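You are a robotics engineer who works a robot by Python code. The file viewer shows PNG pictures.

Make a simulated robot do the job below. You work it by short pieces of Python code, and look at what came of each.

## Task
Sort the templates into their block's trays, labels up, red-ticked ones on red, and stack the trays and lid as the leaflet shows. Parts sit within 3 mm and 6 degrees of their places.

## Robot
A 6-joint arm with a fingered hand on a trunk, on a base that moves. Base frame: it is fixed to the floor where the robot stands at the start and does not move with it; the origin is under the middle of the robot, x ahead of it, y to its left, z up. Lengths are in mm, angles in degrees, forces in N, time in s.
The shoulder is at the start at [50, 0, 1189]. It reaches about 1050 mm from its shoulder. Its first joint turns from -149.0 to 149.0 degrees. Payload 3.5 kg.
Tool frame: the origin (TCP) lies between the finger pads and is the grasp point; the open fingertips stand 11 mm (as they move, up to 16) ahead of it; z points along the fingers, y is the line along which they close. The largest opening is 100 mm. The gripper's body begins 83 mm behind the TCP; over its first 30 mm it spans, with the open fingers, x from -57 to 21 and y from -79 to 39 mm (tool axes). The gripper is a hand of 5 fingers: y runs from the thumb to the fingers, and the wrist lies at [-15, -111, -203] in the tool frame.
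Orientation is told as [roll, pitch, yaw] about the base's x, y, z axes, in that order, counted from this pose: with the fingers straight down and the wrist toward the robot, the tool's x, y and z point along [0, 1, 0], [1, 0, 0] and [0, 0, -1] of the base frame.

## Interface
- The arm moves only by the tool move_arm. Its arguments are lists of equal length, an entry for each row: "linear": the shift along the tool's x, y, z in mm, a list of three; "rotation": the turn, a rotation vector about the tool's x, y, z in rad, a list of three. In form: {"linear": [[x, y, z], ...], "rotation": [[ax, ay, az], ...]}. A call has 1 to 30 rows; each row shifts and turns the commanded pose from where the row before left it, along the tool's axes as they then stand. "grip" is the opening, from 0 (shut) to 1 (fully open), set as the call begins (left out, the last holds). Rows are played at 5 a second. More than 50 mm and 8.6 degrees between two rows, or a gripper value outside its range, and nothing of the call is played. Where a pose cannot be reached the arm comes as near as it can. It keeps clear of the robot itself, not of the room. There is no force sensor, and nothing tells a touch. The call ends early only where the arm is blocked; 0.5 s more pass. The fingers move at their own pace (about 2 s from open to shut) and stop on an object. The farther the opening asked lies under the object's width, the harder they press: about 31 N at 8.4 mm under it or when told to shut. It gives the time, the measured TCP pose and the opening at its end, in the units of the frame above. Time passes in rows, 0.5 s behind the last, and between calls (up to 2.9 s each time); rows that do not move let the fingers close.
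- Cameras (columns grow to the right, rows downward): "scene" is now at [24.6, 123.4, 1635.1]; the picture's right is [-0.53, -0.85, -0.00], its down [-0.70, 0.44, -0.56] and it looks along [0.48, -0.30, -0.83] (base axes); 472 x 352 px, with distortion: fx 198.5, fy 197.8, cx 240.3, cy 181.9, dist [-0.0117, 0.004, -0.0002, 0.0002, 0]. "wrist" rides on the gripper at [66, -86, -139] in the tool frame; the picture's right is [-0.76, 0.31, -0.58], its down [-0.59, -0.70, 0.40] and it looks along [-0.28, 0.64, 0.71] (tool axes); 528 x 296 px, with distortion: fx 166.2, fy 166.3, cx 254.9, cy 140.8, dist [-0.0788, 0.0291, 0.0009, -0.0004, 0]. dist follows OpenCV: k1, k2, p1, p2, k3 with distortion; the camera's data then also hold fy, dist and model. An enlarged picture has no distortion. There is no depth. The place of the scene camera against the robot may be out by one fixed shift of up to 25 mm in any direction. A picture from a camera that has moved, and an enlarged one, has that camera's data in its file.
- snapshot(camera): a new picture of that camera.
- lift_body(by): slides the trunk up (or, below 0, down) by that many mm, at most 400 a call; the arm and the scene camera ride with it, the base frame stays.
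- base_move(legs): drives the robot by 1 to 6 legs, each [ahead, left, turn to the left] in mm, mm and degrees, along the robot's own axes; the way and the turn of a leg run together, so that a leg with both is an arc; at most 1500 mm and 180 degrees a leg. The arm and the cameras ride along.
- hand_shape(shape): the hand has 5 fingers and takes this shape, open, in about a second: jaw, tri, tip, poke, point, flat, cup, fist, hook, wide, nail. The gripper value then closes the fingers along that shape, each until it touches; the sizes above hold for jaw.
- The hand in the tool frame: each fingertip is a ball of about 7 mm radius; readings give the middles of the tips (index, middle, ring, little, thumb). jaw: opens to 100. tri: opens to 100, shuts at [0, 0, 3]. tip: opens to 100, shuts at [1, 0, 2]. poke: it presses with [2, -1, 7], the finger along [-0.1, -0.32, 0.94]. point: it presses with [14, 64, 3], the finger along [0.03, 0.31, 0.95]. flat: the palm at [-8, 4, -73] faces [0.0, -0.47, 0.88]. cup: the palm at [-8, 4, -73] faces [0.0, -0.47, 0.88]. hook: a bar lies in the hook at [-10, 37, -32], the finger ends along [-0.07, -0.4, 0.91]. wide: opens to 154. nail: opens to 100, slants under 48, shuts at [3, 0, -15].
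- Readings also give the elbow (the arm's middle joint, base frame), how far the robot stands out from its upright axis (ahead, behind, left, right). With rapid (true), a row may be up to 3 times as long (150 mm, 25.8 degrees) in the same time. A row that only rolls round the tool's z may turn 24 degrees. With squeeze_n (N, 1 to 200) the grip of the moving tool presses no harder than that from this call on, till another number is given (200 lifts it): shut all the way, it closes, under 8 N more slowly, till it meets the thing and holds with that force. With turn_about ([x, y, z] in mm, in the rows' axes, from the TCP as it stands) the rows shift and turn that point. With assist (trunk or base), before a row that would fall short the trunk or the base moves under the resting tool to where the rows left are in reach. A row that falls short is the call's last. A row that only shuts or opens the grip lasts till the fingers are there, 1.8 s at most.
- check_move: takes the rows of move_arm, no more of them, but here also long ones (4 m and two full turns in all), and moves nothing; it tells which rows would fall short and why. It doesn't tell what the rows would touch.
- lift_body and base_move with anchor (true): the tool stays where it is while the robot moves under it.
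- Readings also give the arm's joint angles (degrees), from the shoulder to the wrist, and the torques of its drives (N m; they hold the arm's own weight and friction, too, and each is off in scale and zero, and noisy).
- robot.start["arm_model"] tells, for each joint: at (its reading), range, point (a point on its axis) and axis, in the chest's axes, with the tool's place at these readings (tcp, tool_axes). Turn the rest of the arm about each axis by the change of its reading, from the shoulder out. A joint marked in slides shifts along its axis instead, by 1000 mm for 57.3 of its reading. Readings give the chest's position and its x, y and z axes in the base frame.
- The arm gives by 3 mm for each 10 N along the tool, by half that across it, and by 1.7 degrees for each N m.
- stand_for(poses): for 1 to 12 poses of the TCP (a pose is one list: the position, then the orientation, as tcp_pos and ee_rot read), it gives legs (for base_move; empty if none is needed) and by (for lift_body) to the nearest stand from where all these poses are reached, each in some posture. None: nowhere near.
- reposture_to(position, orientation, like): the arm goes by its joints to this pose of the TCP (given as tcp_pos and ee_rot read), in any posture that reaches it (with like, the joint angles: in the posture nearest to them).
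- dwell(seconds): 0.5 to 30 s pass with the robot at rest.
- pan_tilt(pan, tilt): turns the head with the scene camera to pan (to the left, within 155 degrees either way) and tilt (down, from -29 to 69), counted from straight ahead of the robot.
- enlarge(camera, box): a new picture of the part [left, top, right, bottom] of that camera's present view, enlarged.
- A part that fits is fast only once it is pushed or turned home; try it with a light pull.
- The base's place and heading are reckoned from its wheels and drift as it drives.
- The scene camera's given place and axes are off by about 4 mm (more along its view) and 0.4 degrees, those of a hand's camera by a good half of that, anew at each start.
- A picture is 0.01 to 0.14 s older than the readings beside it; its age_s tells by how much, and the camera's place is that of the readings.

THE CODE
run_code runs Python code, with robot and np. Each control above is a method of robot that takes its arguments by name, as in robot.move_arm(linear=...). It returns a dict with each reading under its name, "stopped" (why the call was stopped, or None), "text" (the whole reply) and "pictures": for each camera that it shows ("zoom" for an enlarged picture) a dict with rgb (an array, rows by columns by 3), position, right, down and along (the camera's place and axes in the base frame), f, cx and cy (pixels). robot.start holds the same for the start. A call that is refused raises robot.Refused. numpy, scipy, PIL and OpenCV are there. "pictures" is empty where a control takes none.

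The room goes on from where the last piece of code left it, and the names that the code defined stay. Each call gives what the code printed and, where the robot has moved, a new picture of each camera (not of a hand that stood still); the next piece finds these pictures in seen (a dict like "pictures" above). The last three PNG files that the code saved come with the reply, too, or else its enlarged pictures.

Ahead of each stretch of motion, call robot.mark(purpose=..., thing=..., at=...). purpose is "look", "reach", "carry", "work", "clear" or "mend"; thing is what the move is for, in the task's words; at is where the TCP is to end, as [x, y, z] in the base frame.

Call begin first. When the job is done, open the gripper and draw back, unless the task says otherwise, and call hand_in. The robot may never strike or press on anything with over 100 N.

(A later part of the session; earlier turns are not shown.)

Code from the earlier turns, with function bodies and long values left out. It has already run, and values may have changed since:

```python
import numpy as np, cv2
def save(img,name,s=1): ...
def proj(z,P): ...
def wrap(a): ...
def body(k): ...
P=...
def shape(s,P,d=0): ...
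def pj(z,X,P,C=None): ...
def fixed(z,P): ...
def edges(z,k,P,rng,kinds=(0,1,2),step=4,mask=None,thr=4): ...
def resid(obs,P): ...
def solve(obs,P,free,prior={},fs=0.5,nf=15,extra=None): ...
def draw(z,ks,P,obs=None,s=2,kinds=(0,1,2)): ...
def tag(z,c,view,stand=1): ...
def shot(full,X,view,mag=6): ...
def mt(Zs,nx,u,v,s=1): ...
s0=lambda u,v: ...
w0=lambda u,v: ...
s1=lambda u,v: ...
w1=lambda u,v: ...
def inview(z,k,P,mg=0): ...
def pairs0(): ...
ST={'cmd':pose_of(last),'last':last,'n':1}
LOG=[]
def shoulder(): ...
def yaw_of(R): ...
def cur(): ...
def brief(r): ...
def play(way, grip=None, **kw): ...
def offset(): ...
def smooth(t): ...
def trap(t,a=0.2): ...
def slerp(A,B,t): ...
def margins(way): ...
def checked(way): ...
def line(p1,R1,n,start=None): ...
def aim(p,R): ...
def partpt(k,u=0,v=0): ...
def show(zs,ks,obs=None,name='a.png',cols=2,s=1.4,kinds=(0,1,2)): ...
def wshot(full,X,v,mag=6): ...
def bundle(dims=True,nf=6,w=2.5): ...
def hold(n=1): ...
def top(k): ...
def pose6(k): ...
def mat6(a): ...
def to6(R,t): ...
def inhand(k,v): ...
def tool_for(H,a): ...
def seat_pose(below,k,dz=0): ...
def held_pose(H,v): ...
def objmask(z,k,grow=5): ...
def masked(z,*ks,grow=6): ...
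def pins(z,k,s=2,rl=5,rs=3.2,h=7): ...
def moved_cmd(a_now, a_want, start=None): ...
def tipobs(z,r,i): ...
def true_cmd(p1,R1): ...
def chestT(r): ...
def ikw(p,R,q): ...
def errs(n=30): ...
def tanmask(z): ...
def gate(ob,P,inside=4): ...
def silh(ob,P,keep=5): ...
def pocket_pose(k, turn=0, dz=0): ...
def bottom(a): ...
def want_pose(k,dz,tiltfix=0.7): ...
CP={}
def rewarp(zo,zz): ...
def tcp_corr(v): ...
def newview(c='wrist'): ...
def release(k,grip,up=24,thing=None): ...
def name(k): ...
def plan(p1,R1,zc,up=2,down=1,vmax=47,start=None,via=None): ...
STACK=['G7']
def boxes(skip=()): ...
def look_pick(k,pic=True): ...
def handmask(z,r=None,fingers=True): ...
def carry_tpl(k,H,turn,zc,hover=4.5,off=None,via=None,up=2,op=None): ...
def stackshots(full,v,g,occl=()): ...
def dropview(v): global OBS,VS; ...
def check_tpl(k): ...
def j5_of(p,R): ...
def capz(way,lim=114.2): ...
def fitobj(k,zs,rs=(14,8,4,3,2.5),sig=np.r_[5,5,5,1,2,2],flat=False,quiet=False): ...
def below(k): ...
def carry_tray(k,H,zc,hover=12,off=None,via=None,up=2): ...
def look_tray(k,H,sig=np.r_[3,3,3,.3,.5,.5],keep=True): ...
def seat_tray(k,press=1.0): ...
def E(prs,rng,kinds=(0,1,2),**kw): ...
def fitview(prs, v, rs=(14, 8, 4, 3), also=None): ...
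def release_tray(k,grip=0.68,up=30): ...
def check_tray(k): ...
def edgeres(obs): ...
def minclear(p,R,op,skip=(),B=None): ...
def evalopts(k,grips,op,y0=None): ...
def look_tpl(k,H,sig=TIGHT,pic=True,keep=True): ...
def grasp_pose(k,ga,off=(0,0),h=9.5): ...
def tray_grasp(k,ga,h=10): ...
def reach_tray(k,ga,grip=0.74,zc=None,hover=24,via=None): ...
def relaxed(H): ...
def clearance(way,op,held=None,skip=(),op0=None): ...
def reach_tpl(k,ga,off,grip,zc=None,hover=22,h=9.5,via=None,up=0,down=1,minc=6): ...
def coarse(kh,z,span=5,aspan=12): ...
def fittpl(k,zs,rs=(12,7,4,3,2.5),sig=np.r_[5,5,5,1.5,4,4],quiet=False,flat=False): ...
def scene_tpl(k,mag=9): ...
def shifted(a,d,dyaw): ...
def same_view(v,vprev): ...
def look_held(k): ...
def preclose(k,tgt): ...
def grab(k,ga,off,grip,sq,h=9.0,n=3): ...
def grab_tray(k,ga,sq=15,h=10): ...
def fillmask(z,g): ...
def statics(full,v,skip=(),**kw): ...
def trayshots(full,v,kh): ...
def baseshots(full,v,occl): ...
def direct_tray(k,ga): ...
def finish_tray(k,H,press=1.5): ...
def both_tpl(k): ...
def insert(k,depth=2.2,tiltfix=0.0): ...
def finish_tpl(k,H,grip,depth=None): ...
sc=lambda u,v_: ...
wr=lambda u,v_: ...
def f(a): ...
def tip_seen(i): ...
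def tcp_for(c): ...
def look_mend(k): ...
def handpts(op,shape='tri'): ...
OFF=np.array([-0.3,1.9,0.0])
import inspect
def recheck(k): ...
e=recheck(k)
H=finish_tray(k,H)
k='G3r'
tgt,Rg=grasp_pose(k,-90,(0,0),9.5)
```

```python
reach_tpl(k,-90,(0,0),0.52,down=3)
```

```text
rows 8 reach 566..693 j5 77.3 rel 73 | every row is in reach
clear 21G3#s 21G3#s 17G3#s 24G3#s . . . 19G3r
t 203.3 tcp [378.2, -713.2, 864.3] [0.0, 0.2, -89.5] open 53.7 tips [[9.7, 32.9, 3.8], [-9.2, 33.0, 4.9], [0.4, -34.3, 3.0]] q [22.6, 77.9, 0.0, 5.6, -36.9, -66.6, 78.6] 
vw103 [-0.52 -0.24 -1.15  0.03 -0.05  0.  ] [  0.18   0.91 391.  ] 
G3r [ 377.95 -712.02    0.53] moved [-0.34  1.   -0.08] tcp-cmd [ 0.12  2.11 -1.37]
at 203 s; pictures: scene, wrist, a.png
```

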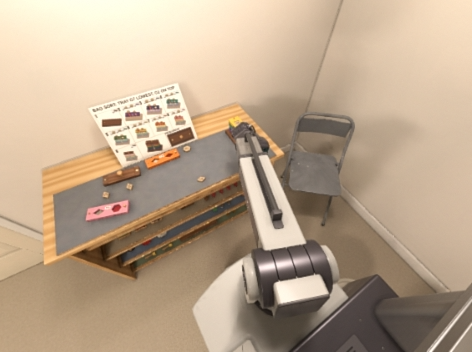

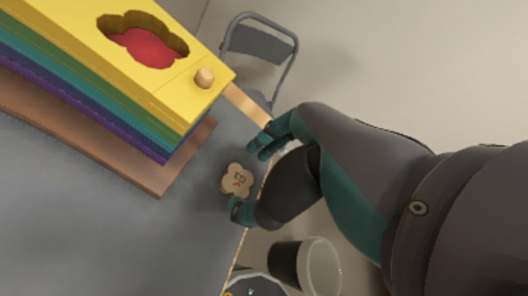

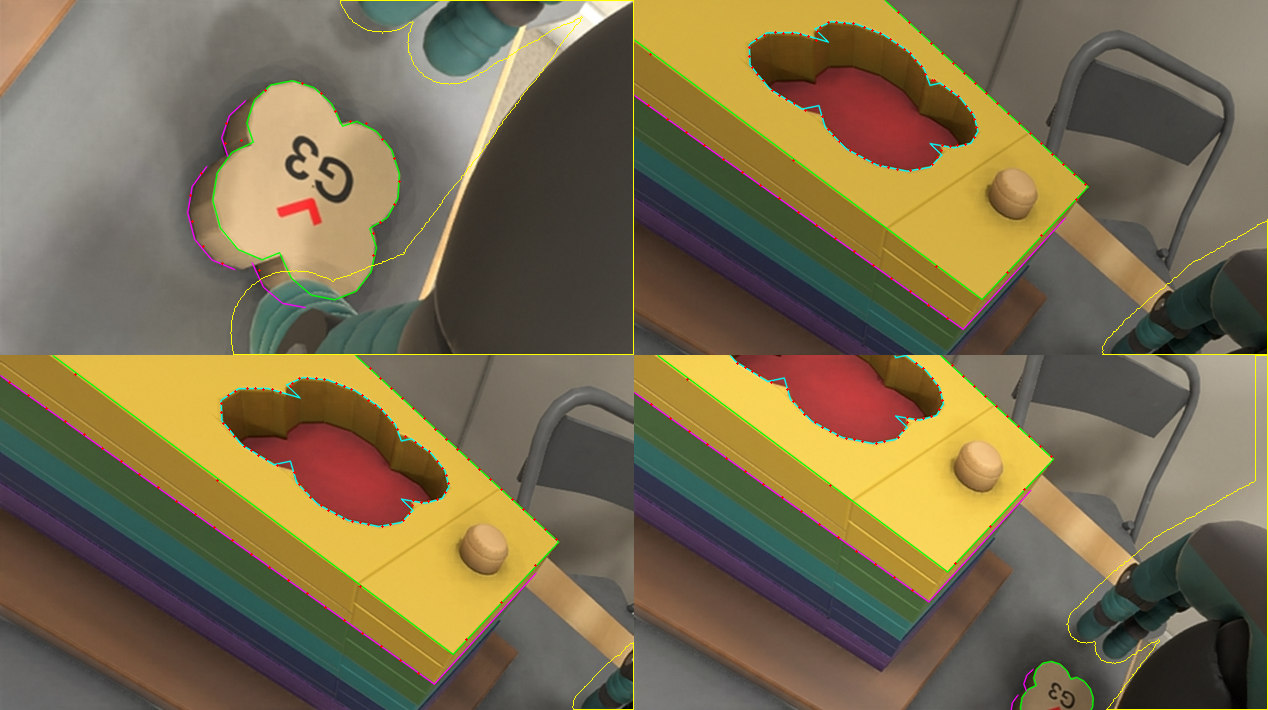

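```python
H0=grab(k,-90,(0,0),None,6,h=9.5,n=3)
```

```text
t 204.9 tcp [378.0, -711.6, 844.1] [0.0, 0.2, -89.5] open 53.7 tips [[9.7, 32.9, 3.8], [-9.2, 33.0, 4.9], [0.4, -34.3, 3.0]] q [22.5, 75.9, 0.0, 5.7, -37.4, -65.2, 80.0] 
vw104 [-0.72 -0.18 -0.75 -0.01  0.03  0.01] [  0.17   0.93 196.  ] 
grasp err [-0.8   1.1   0.82]
t 206.8 tcp [378.0, -711.6, 844.4] [0.0, 0.3, -89.5] open 28.0 tips [[9.4, 17.3, 3.6], [-8.8, 18.3, 4.5], [-0.2, -26.3, 2.4]] q [22.5, 76.0, 0.0, 5.7, -37.4, -65.2, 80.0] 
vw105 [-0.75 -0.01 -0.63  0.    0.02 -0.  ] [  0.14   0.93 173.  ] 
vs before [-0.02  0.2   0.43]
coarse [0.3 5.6 1. ]
G3r#h flat [ 378.48 -706.25    1.65  840.54    0.      0.  ] [ 0.35  0.77 22.  ]
in hand [ 1.37 -5.14  3.09] [91.24  0.07 -0.22]
G3r#f free [ 378.29 -706.54    1.97  839.84   -1.25    0.23] [ 0.14  0.82 22.  ]
moved [0.53 5.76 1.12 0.   0.   0.  ] tcp [ 377.16 -711.41  843.61]
at 207 s; pictures: scene, wrist, a.png
```

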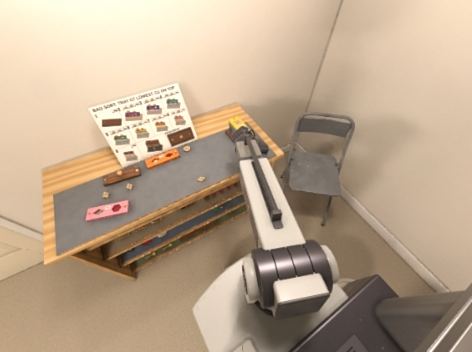

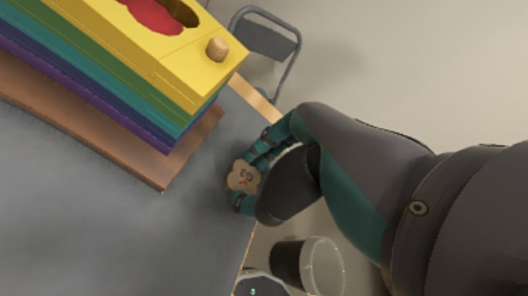

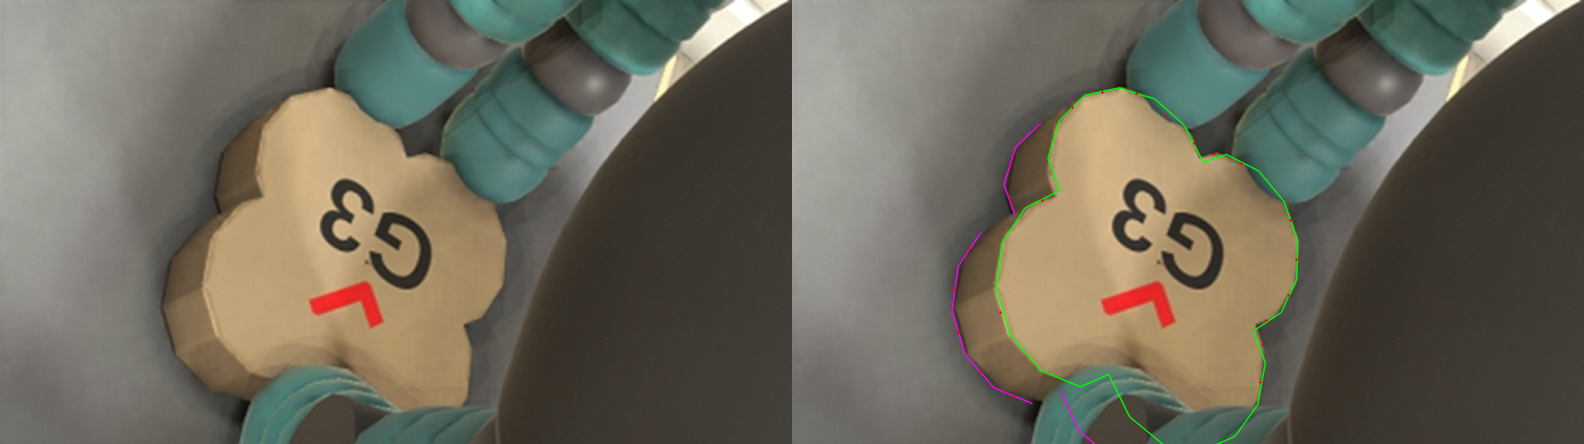

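```python
src=inspect.getsource(edges).replace("else np.array([L/2])","else (np.array([0.3,0.5,0.7])*L if L>18 else np.array([L/2]))").replace("def edges(","def edges(")
exec(src,globals())
zs=ST['gz'];kh=k+'#h'
o2=fittpl(kh,zs,rs=(5,4,3),flat=True);H0=inhand(kh,ST['v'])
P[k+'#f']=P[kh].copy();fittpl(k+'#f',zs,rs=(4,3))
save(draw(zs[0],[kh],P,o2,s=2),'a.png')
ST['turn']=0
p1,R1=tool_for(H0,pocket_pose(k,0,4));print(p1,yaw_of(R1))
for up in (2,3,4):
    way=plan(p1-OFF,R1,zc=966,up=up,down=1);print(len(way));cl=clearance(way,28,held=(k,H0),skip=(k,))
print(OFF)
```

```text
G3r#h flat [ 378.48 -706.28    1.78  840.54    0.      0.  ] [ 0.46  0.73 64.  ]
in hand [ 1.36 -5.12  3.09] [91.37  0.07 -0.22]
G3r#f free [ 378.25 -706.64    1.76  839.69   -1.07    0.42] [ 0.36  0.82 65.  ]
[ 495.71022734 -713.08881424  945.92490929] -92.41973570938525
9
clear . . . 21G3#s 13G3#s 15G3#spin 11G3#spin 8G3#s 4G3#s
9
clear . . . . 22G3#spin 15G3#spin 10G3#spin 8G3#s 4G3#s
9
clear . . . . . 16G3#spin 9G3#spin 7G3#spin 4G3#s
[-0.3  1.9  0. ]
at 207 s; pictures: a.png
```

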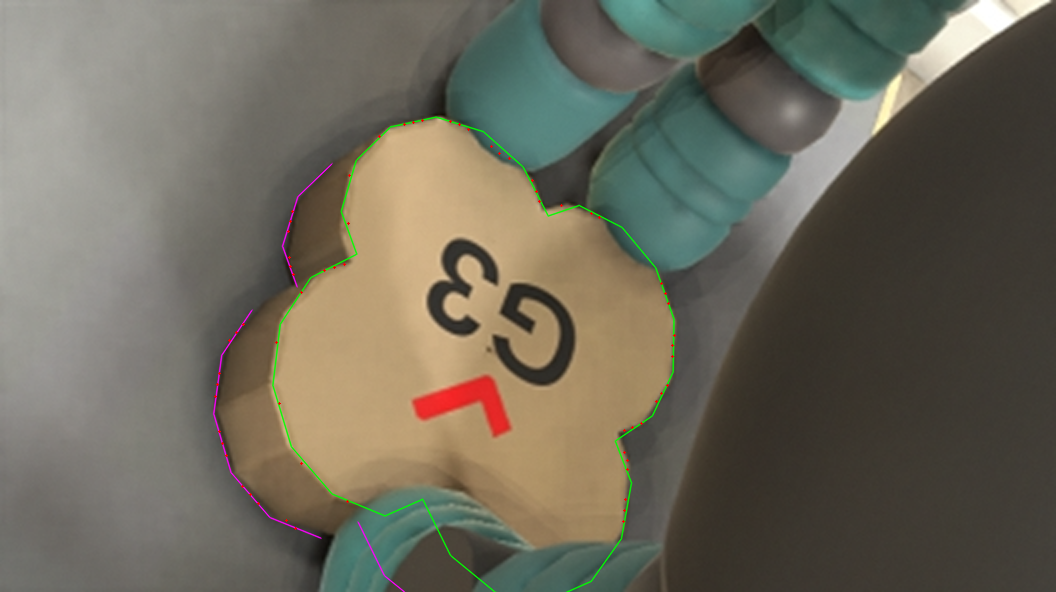

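```python
carry_tpl(k,H0,0,972,hover=4.5,off=[0.0,1.9,-0.8],up=3);H=look_tpl(k,H0)
```

```text
rows 9 reach 565..678 j5 78.4 rel 74 | every row is in reach
clear . . . . 23G3#spin 19G3#spin 14G3#spin 10G3#s 5G3#s
yaw -89 -> -92
t 209.1 tcp [496.5, -713.0, 949.1] [-0.3, 0.4, -92.3] open 22.0 tips [[8.6, 15.2, 4.0], [-9.3, 16.0, 4.0], [-0.2, -23.0, 3.4]] q [18.6, 86.9, 0.0, 11.5, -35.9, -78.1, 78.6] 
vw106 [-0.47  0.67 -0.4   0.03  0.01 -0.01] [  0.1    0.95 397.  ] [ 0.11 -0.31 -0.02]
G3r#h free [ 497.56 -707.27    1.39  944.89    0.12    0.14] [ 0.86  0.59 27.  ]
in hand [ 2.01 -5.51  3.08] [93.74  0.07 -0.22]
free fit diff [-0.04 -0.13  0.7  -0.48  0.66  0.22]
bottom err [0.14 1.07 6.03 2.46] tilt [0.1 0.1] tcp [ 495.33 -712.71  947.95] tcp-cmd [-0.38  2.28  0.73]
at 209 s; pictures: scene, wrist, a.png
```

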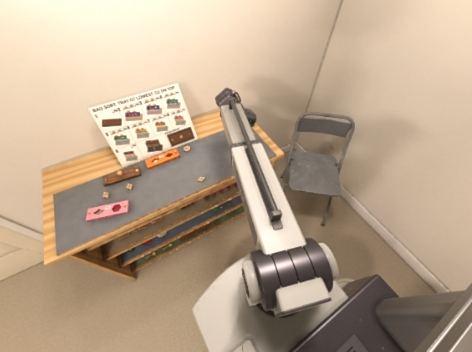

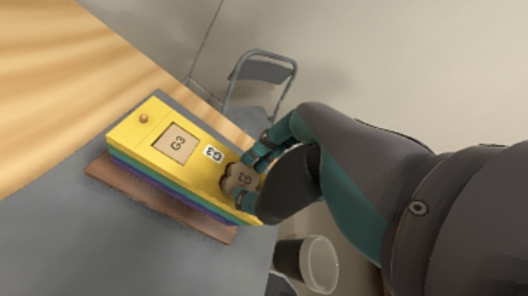

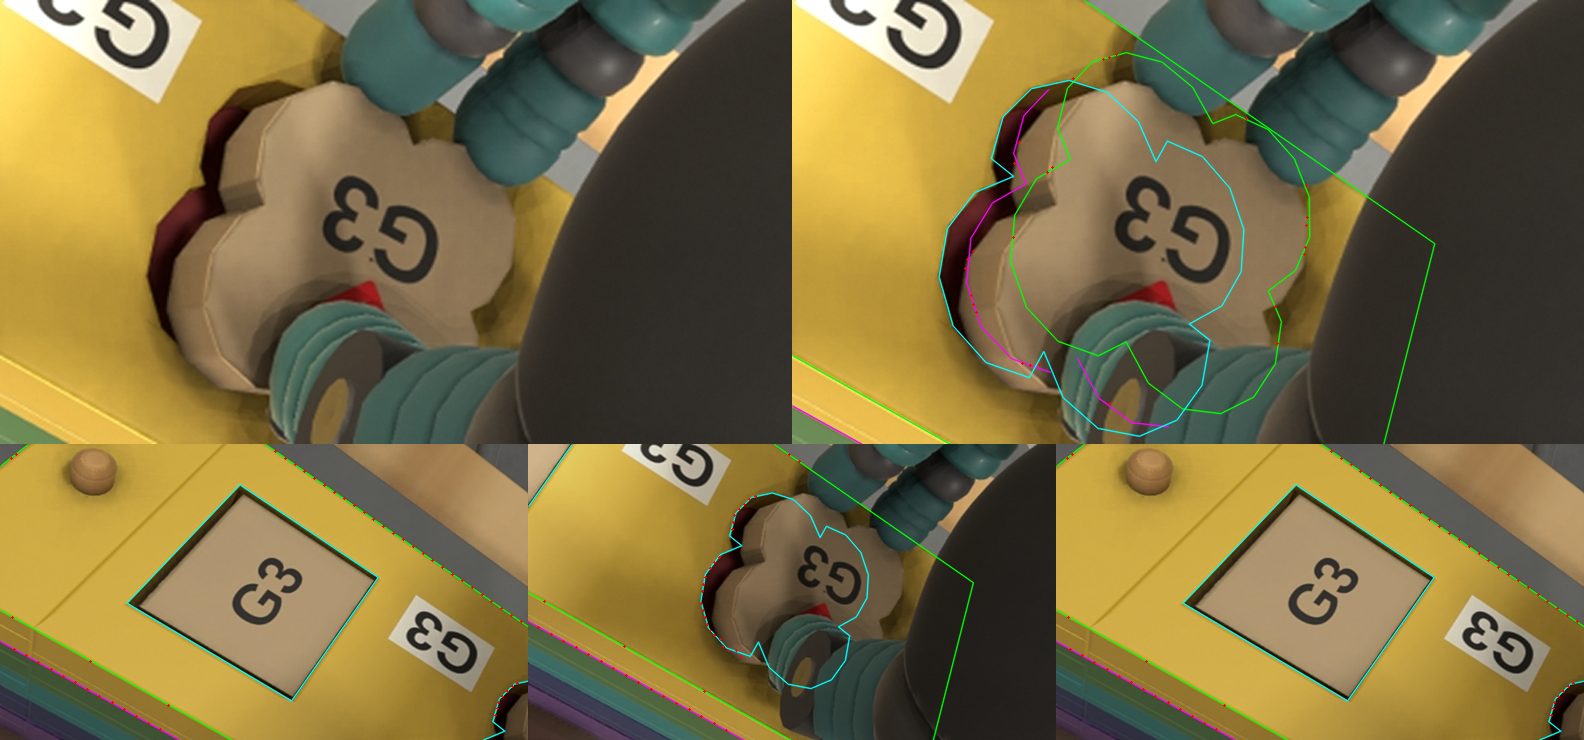

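```python
full,v=CP[ST['v']],ST['v']
zc_=wshot(full,partpt(k+'#h')+[0,2,-4],v,6)
fs_,vs_=newview('scene');zs_=shot(fs_,partpt(k+'#h')-[0,0,8],vs_,9)
a=cv2.resize(zc_['rgb'],None,fx=2.5,fy=2.5,interpolation=cv2.INTER_CUBIC)
save(a,'a.png')
save(cv2.resize(zs_['rgb'],None,fx=2.5,fy=2.5,interpolation=cv2.INTER_CUBIC),'b.png')
print(zc_['rgb'].shape,zs_['rgb'].shape)
print(LOG[-1][1]['text'])
```

```text
(296, 528, 3) (351, 472, 3)
time_s: 209.1
tcp_pos: [496.5, -713.0, 949.1]
ee_rot: [-0.3, 0.4, -92.3]
opening: 22.0
shape: tri
fingertips: [[8.6, 15.2, 4.0], [-9.3, 16.0, 4.0], [-22.5, -18.1, -53.0], [-31.4, -16.7, -60.8], [-0.2, -23.0, 3.4]]
joint angles: [18.6, 86.9, 0.0, 11.5, -35.9, -78.1, 78.6]
joint torques: [-0.11, 16.23, -1.37, -1.81, -0.41, -0.12, -0.29]
elbow: [392.1, -568.1, 1157.0]
joints allow a turn about the tool's z of: [60.0, -190.0]
trunk travel left (down, up): [-684.0, 26.0]
robot x, y, heading: [-208.5, -384.2, 0.1]
stands out: [792.0, 313.0, 310.0, 378.0]
chest position: [-208.3, -388.5, 1188.8]
chest axes: [[1.0, 0.0012, 0.0008], [-0.0012, 1.0, -0.0003], [-0.0008, 0.0003, 1.0]]
head pan, tilt: [-32.0, 56.0]
at 209 s; pictures: a.png, b.png
```

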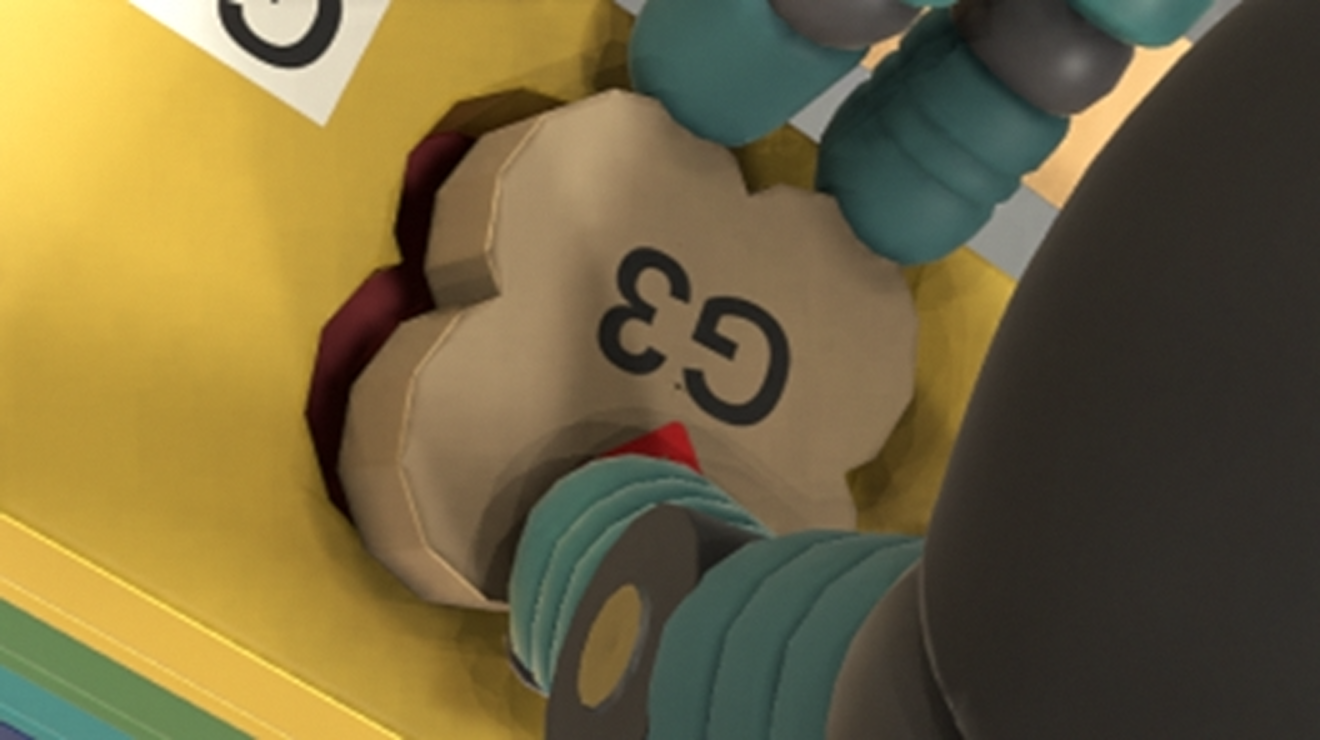

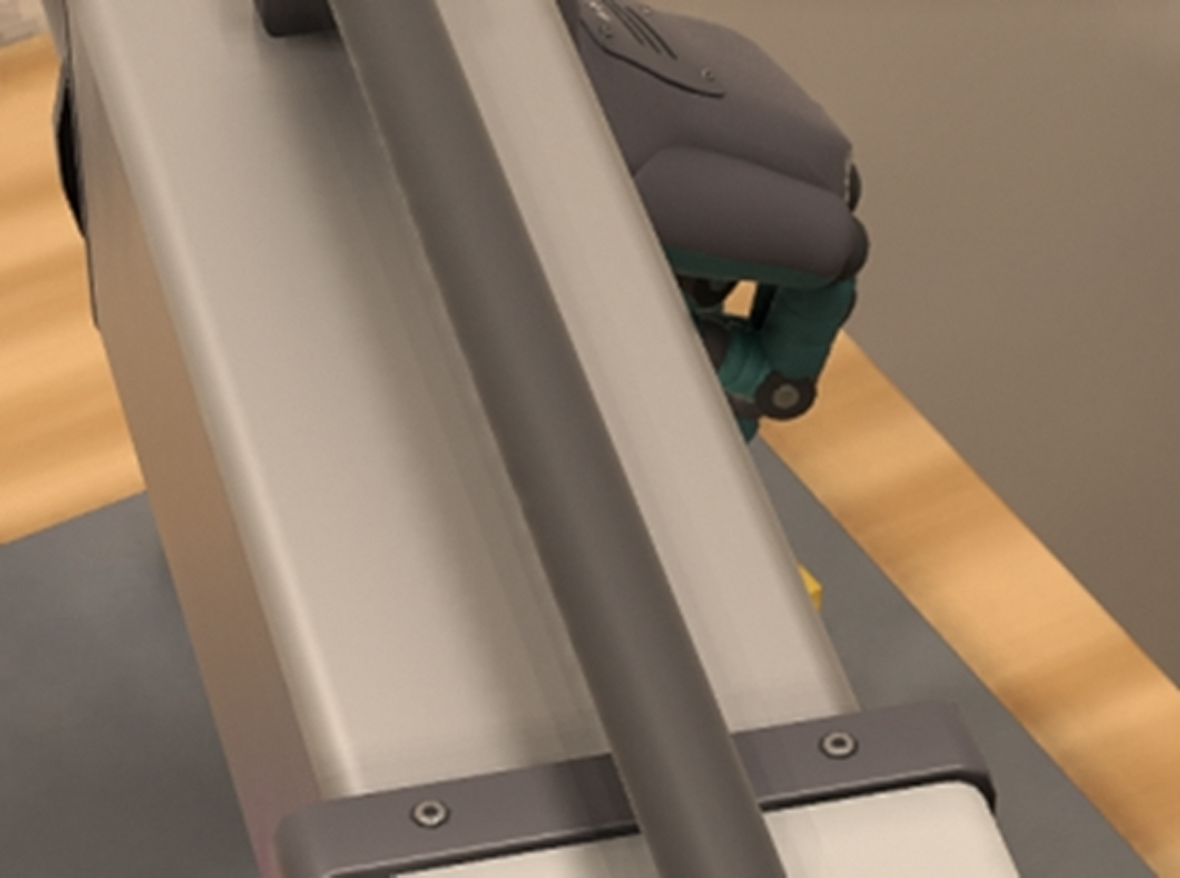

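```python
from scipy.optimize import least_squares
q=shape('clo',P);t_=P['t'][0]
# notches: index 0 (+u), 7 (+v), 14 (-u), 21 (-v)
pts={(0,0):(497,292),(21,0):(749,194),(14,0):(846,472),(0,1):(437,308)}
def f(a):
    R,t=mat6(a);X=np.array([[*q[i],-t_*b] for i,b in pts])@R.T+t
    return ((pj(zc_,X,P)+0.5)*2.5-0.5-np.array(list(pts.values()))).ravel()
a0=P[k+'#h'].copy();r=least_squares(f,a0);print(r.x.round(2),r.fun.round(1))
kf=k+'#f';P[kf]=r.x.copy();zc_['tmask']=handmask(zc_,fingers=False)
o2=fittpl(kf,[zc_],rs=(5,4,3,2.5),sig=np.r_[5,5,5,5,10,10])
Hn=inhand(kf,ST['v'])
R,t=mat6(P[kf]);Bv=np.c_[q,-t_+0*q[:,0]]@R.T+t;print('lowest bottom z',Bv[:,2].min().round(2),'highest',Bv[:,2].max().round(2),'tray top',P['G3#s'][3])
w=pocket_pose(k,0);print('bottom err',(bottom(P[kf])-bottom(w)).round(2),wrap(P[kf][2]-w[2]))
save(draw(zc_,[kf,'G3#s'],P,o2,s=2.5),'a.png')
```

```text
[ 496.36 -704.24    6.54  942.86   -9.7     1.17] [ 0.1  0.  -0.2 -0.2  0.   0.2  0.1 -0.1]
G3r#f free [ 495.6  -705.      3.9   941.32   -8.85   -0.16] [ 0.5   0.79 67.  ]
in hand [-0.02 -7.68  6.68] [96.16  0.72 -9.17]
lowest bottom z 927.72 highest 933.46 tray top 928.0
bottom err [-1.76  1.65  2.59] 4.963653009694099
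at 209 s; pictures: a.png
```

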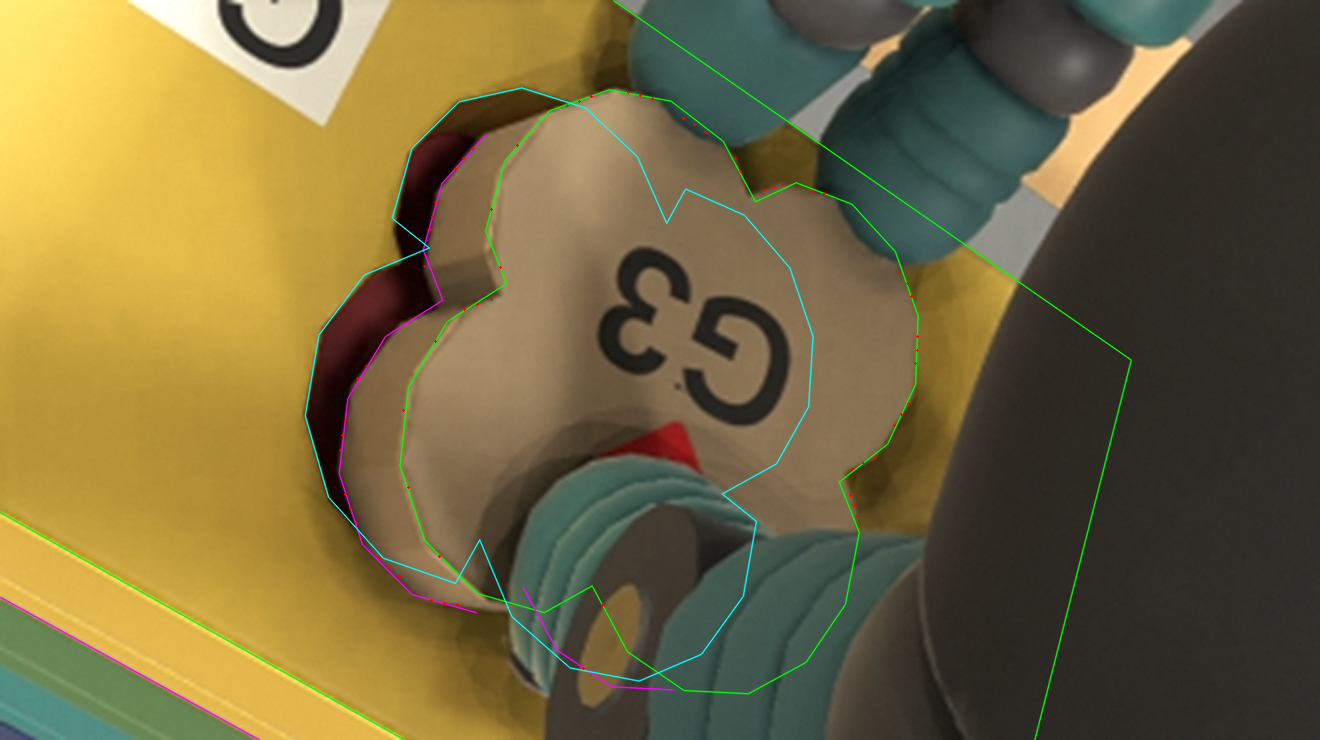

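```python
src=inspect.getsource(shape).replace("h=45+np.degrees(np.arcsin(min(1,np.sqrt(max(r*r-c*c,0))/r)))","h=45+np.degrees(np.arcsin(min(1,c/r)))")
exec(src,globals())
# refit shape on the flat grasp picture
zg=ST['gz'][0];P[k+'#g']=np.array([378.48,-706.28,1.78,840.54,0,0])
for rng in (4,3,2.5):
    ob=[gate(edges(zg,k+'#g',P,rng,kinds=(0,1),step=3),P)]
    r=solve(ob,P,[(k+'#g',[0,1,2]),'clo'],prior={'clo':(np.array([7.3,10.9]),np.array([.3,.3]))})
print(P['clo'],P[k+'#g'].round(2),r)
g='G3#s';v=ST['v'];st=stackshots(full,v,g,(kf,));ex=statics(full,v,skip=(g,),n=4,occl=(kf,))
ob2=fitview(st+ex+baseshots(full,v,(kf,)),v,rs=(4,3),also=g)
o2=fittpl(kf,[zc_],rs=(5,4,3,2.5),sig=np.r_[5,5,5,5,10,10]);Hn=inhand(kf,v)
q=shape('clo',P);R,t=mat6(P[kf]);Bv=np.c_[q,-t_+0*q[:,0]]@R.T+t;print('lowest bottom z',Bv[:,2].min().round(2),'highest',Bv[:,2].max().round(2),'tray top',P['G3#s'][3])
w=pocket_pose(k,0);print('bottom err',(bottom(P[kf])-bottom(w)).round(2),wrap(P[kf][2]-w[2]),'tcp',tcp_corr(v)[0])
save(draw(zc_,[kf,'G3#s'],P,o2+ob2,s=2.5),'a.png');save(draw(zg,[k+'#g'],P,ob,s=2),'b.png')
```

```text
[ 7.36771733 10.89167184] [ 378.56 -706.25    1.55  840.54    0.      0.  ] (np.float64(0.5865445809867841), np.float64(0.7901234567901234), 81)
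vw106 [-0.39  0.54 -0.39  0.04  0.02 -0.02] [  0.1    0.96 392.  ] [ 0.03 -0.09  0.01]
G3r#f free [ 495.62 -705.09    3.91  941.14   -9.78   -0.08] [ 0.44  0.83 64.  ]
in hand [-0.04 -7.68  6.86] [ 96.18   0.7  -10.12]
lowest bottom z 927.27 highest 933.61 tray top 928.0
bottom err [-1.79  1.48  2.44] 4.973005742084467 tcp [ 495.37408766 -712.80730082  947.95514371]
at 209 s; pictures: a.png, b.png
```

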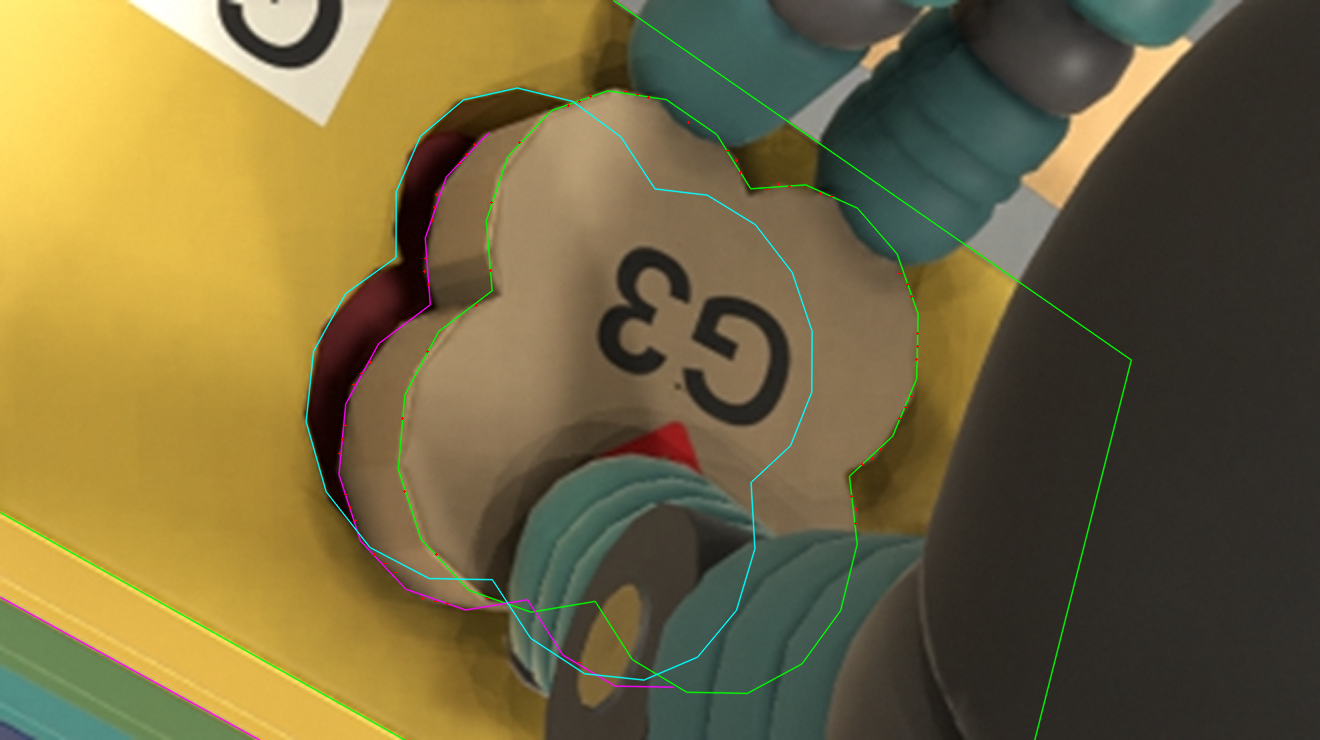

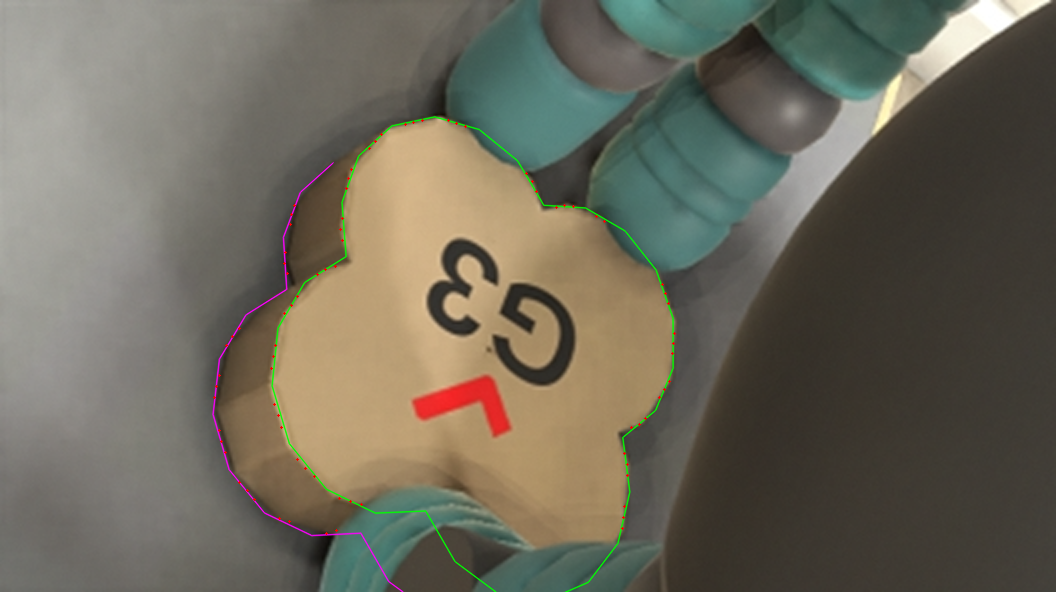

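```python
a=P[kf].copy();P[k+'#h']=a.copy();H=Hn
w=pocket_pose(k,0);bw=bottom(w)
def mk(fr_t,fr_p):
    b=a.copy();b[4]=a[4]+(-2-a[4])*fr_t;b[2]=a[2]+(w[2]-0.5-a[2])*fr_p
    bt=bottom(a)[:2]+(bw[:2]+[0.2,-0.6]-bottom(a)[:2])*fr_p
    b[:2]+=bt-bottom(b)[:2]
    R,t=mat6(b);zl=(np.c_[q,-t_+0*q[:,0]]@R.T+t)[:,2].min();b[3]+=927.27-0.4*fr_t-zl
    return b
way=[moved_cmd(a,mk(ft,fp)) for ft,fp in ((0.45,0.2),(0.85,0.55),(1,0.9),(1,1))]
for p_,R_ in way: print((p_-ST['cmd'][0]).round(2))
checked(way)
robot.mark(purpose='mend',thing=name(k),at=(way[-1][0]+OFF).round(1).tolist())
play(way,grip=0.18,squeeze_n=2)
full,v=newview();g='G3#s';P[kf]=mk(1,1)
st=stackshots(full,v,g,(kf,));ob2=fitview(st+baseshots(full,v,(kf,)),v,rs=(10,6,4,3),also=g)
zc_=wshot(full,partpt(kf)+[0,0,-4],v,6)
save(np.hstack([cv2.resize(zc_['rgb'],None,fx=1.5,fy=1.5,interpolation=cv2.INTER_CUBIC),draw(zc_,[kf,g],P,s=1.5)]),'a.png')
```

```text
[ 0.23 -1.47 -1.72]
[ 0.63 -3.1  -3.29]
[ 1.04 -4.14 -3.88]
[ 1.15 -4.34 -3.87]
rows 4 reach 684..697 j5 81.8 rel 77 | every row is in reach
t 210.4 tcp [497.6, -716.7, 944.9] [-0.2, 8.5, -98.1] open 21.1 tips [[8.2, 13.1, 4.0], [-8.5, 15.5, 3.5], [-1.5, -25.5, 3.7]] q [20.9, 87.8, 0.0, 12.5, -28.1, -82.1, 79.5] 
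vw108 [-0.21 -0.1  -1.45 -0.07 -0.03  0.1 ] [  0.12   0.97 278.  ] [ 0.24 -0.41 -0.13]
at 210 s; pictures: scene, wrist, a.png
```

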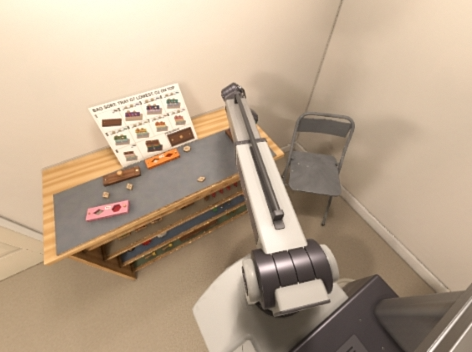

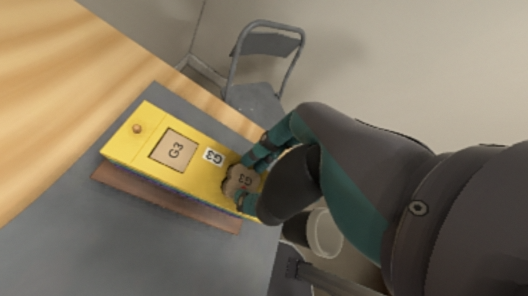

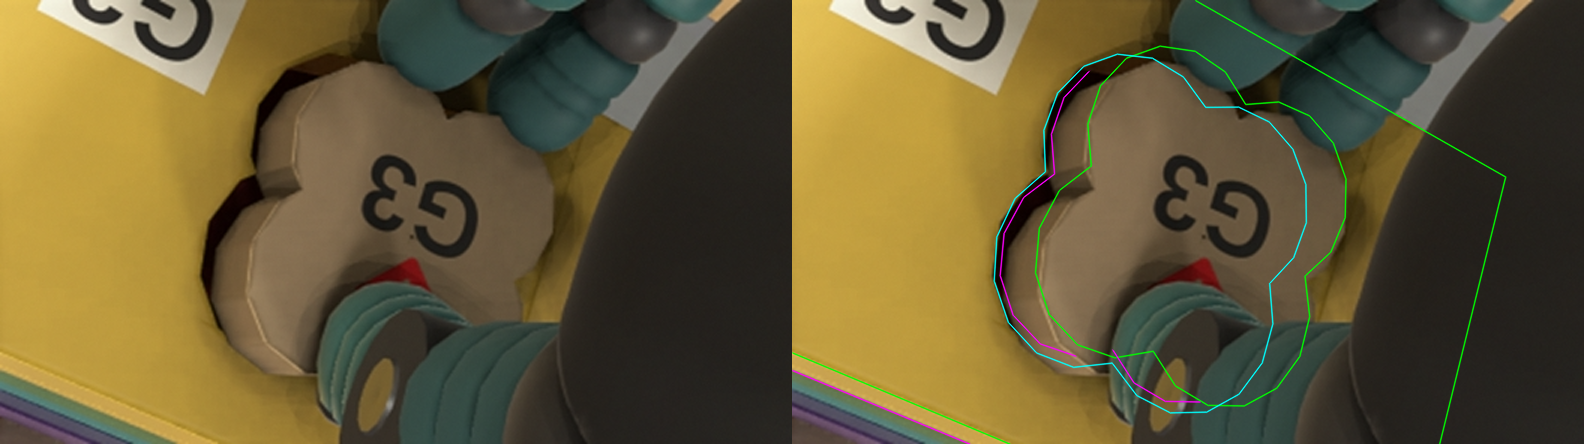

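```python
def clo_fit(guess=None):
    global zc_,o2,Hn
    v=ST['v'];full=CP[v]
    if guess is not None: P[kf]=np.array(guess,float)
    zc_=wshot(full,partpt(kf)+[0,0,-4],v,6);zc_['tmask']=handmask(zc_,fingers=False)
    o2=fittpl(kf,[zc_],rs=(9,6,5,4,3,2.5),sig=np.r_[5,5,5,2,6,6]);Hn=inhand(kf,v)
    R,t=mat6(P[kf]);Bv=np.c_[q,-t_+0*q[:,0]]@R.T+t;print('lowest bottom z',Bv[:,2].min().round(2),'highest',Bv[:,2].max().round(2),'tray top',P['G3#s'][3])
    w=pocket_pose(k,0);p,R=tcp_corr(v);print('bottom err',(bottom(P[kf])-bottom(w)).round(2),wrap(P[kf][2]-w[2]).round(2),'tcp',p.round(2),'tcp-cmd',(p-ST['cmd'][0]).round(2))
    print('tips rel pocket',[(p+R@np.array(ST['last']['fingertips'][i])-np.r_[w[:2],P['G3#s'][3]]).round(1) for i in (0,1,4)])
    save(np.hstack([cv2.resize(zc_['rgb'],None,fx=1.7,fy=1.7,interpolation=cv2.INTER_CUBIC),draw(zc_,[kf,'G3#s'],P,o2,s=1.7)]),'a.png')
gs=P[kf].copy();gs[1]+=2;clo_fit(gs);print(P['G3#s'])
```

```text
G3r#f free [ 497.06 -707.12    1.44  938.8     0.04    0.75] [ 0.44  0.8  66.  ]
in hand [-1.24 -8.99  6.61] [99.32 -0.51 -8.45]
lowest bottom z 927.69 highest 928.19 tray top 928.0
bottom err [-0.74  1.63 -0.06] 2.63 tcp [ 496.96 -717.05  944.02] tcp-cmd [0.1  2.27 0.67]
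tips rel pocket [array([  5.7, -21.7,  10.1]), array([-11.2, -21.8,  10.3]), array([ 1.3, 17.4, 16.1])]
[ 534.64635305 -709.51154314   -1.1936908   928.            0.            0.        ]
at 210 s; pictures: a.png
```

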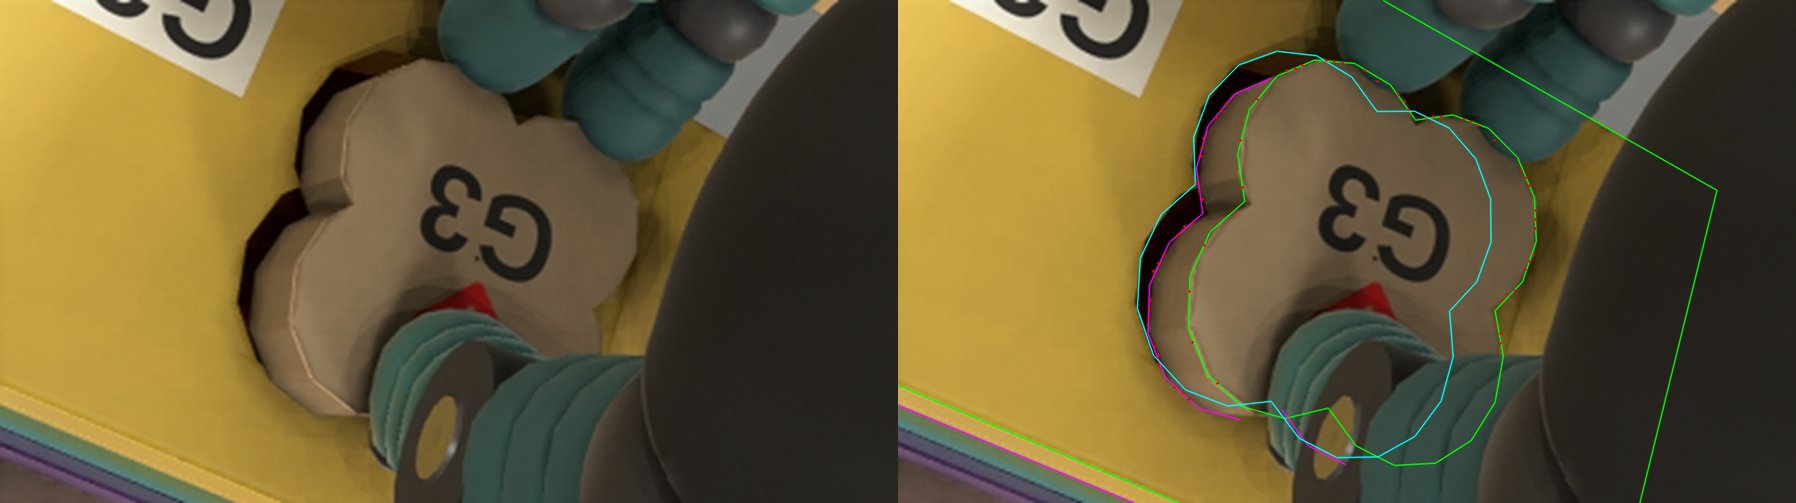

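```python
a=P[kf].copy()
b=a.copy();b[0]+=0.9;b[1]-=2.5;b[2]-=2.6;b[3]-=0.4
way=line(*moved_cmd(a,b),2)
robot.mark(purpose='mend',thing=name(k),at=(way[-1][0]+OFF).round(1).tolist())
play(way)
def clo_view(guess):
    global full,v,zc_
    full,v=newview();g='G3#s';P[kf]=np.array(guess,float)
    st=stackshots(full,v,g,(kf,));ob2=fitview(st+baseshots(full,v,(kf,)),v,rs=(10,6,4,3),also=g)
    zc_=wshot(full,partpt(kf)+[0,0,-4],v,6)
    save(np.hstack([cv2.resize(zc_['rgb'],None,fx=1.7,fy=1.7,interpolation=cv2.INTER_CUBIC),draw(zc_,[kf,g],P,s=1.7)]),'a.png')
clo_view(b)
```

```text
t 211.3 tcp [498.7, -719.6, 944.1] [-0.4, 8.2, -100.6] open 21.4 tips [[9.8, 12.8, 3.9], [-8.5, 15.5, 3.5], [-0.8, -25.3, 2.4]] q [20.9, 87.6, 0.0, 12.8, -28.5, -83.4, 81.9] 
vw109 [-0.01 -0.34 -1.96 -0.01 -0.09  0.06] [  0.13   0.9  263.  ] [ 0.33 -0.12  0.01]
at 211 s; pictures: scene, wrist, a.png
```

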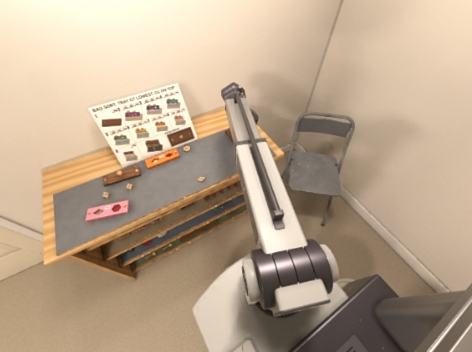

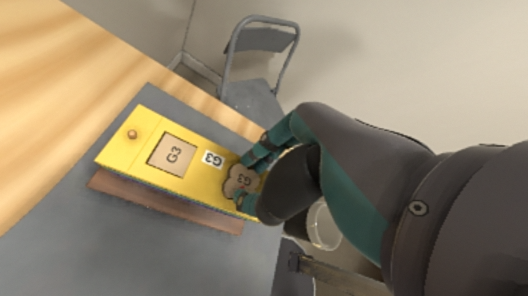

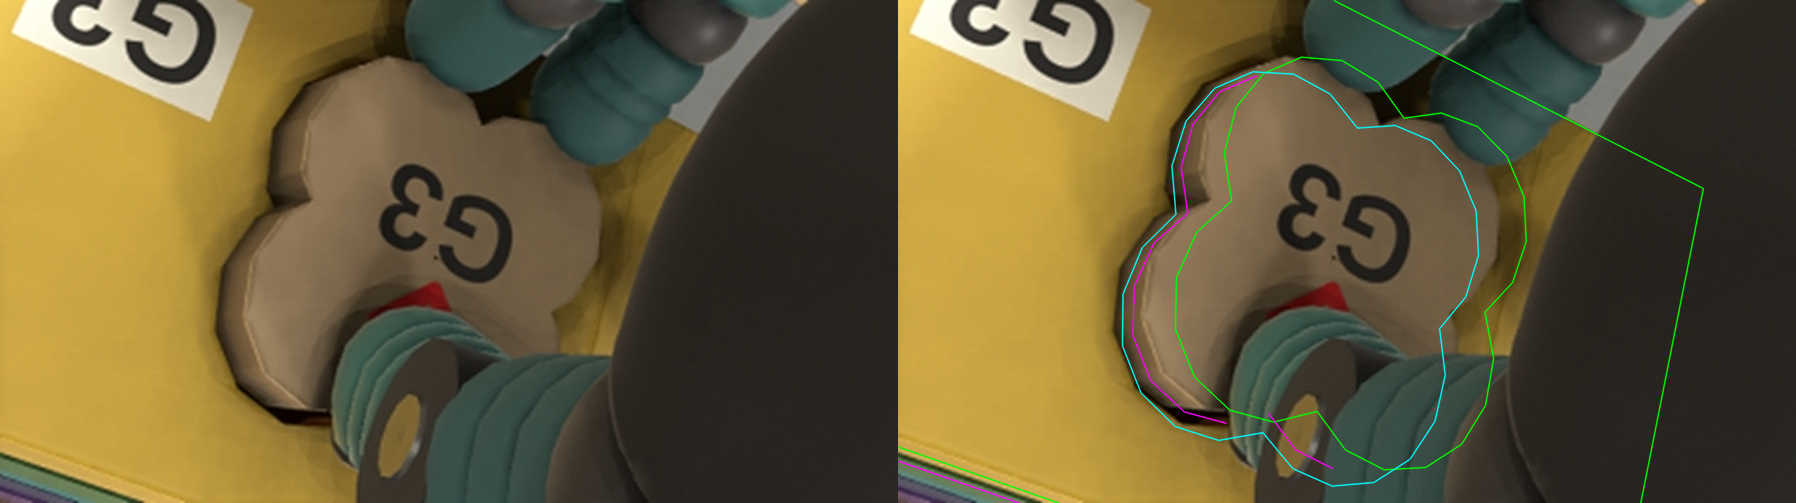

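```python
g='G3#s'
gs=b.copy();gs[0]+=1.8;gs[3]-=0.5;clo_fit(gs)
st=stackshots(full,v,g,(kf,));ob2=fitview(st+baseshots(full,v,(kf,)),v,rs=(6,4,3),also=g)
clo_fit();print(P[g])
ims=[draw(s[0],[g],P,ob2,s=1.1) for s in st[:6]]
while len(ims)%3: ims.append(ims[0]*0)
save(np.vstack([np.hstack(ims[i:i+3]) for i in range(0,len(ims),3)]),'b.png')
```

```text
G3r#f free [ 499.76 -709.1    -2.44  935.5    -2.2     0.28] [ 0.58  0.71 55.  ]
in hand [ 0.02 -9.98  6.06] [ 98.07   0.47 -10.48]
lowest bottom z 923.92 highest 925.38 tray top 928.0
bottom err [ 1.71 -0.64 -3.35] -1.26 tcp [ 497.81 -719.67  940.06] tcp-cmd [ 0.5   2.14 -2.9 ]
tips rel pocket [array([  7.2, -24.5,   6.3]), array([-11.3, -23.8,   6.4]), array([ 3.7, 14.3, 13.3])]
vw109 [ 0.19 -0.39 -1.9   0.   -0.06  0.07] [  0.11   0.92 259.  ] [ 0.14 -0.05  0.01]
G3r#f free [ 499.86 -709.18   -2.43  935.34   -2.55    0.43] [ 0.36  0.8  51.  ]
in hand [-0.   -9.89  6.3 ] [ 98.08   0.41 -10.85]
lowest bottom z 923.63 highest 925.35 tray top 928.0
bottom err [ 1.64 -0.74 -3.51] -1.26 tcp [ 497.94 -719.7   940.15] tcp-cmd [ 0.63  2.11 -2.8 ]
tips rel pocket [array([  7.2, -24.5,   6.4]), array([-11.3, -23.8,   6.5]), array([ 3.7, 14.3, 13.4])]
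[ 535.12164754 -709.68132706   -1.1712616   928.            0.            0.        ]
at 211 s; pictures: a.png, b.png
```

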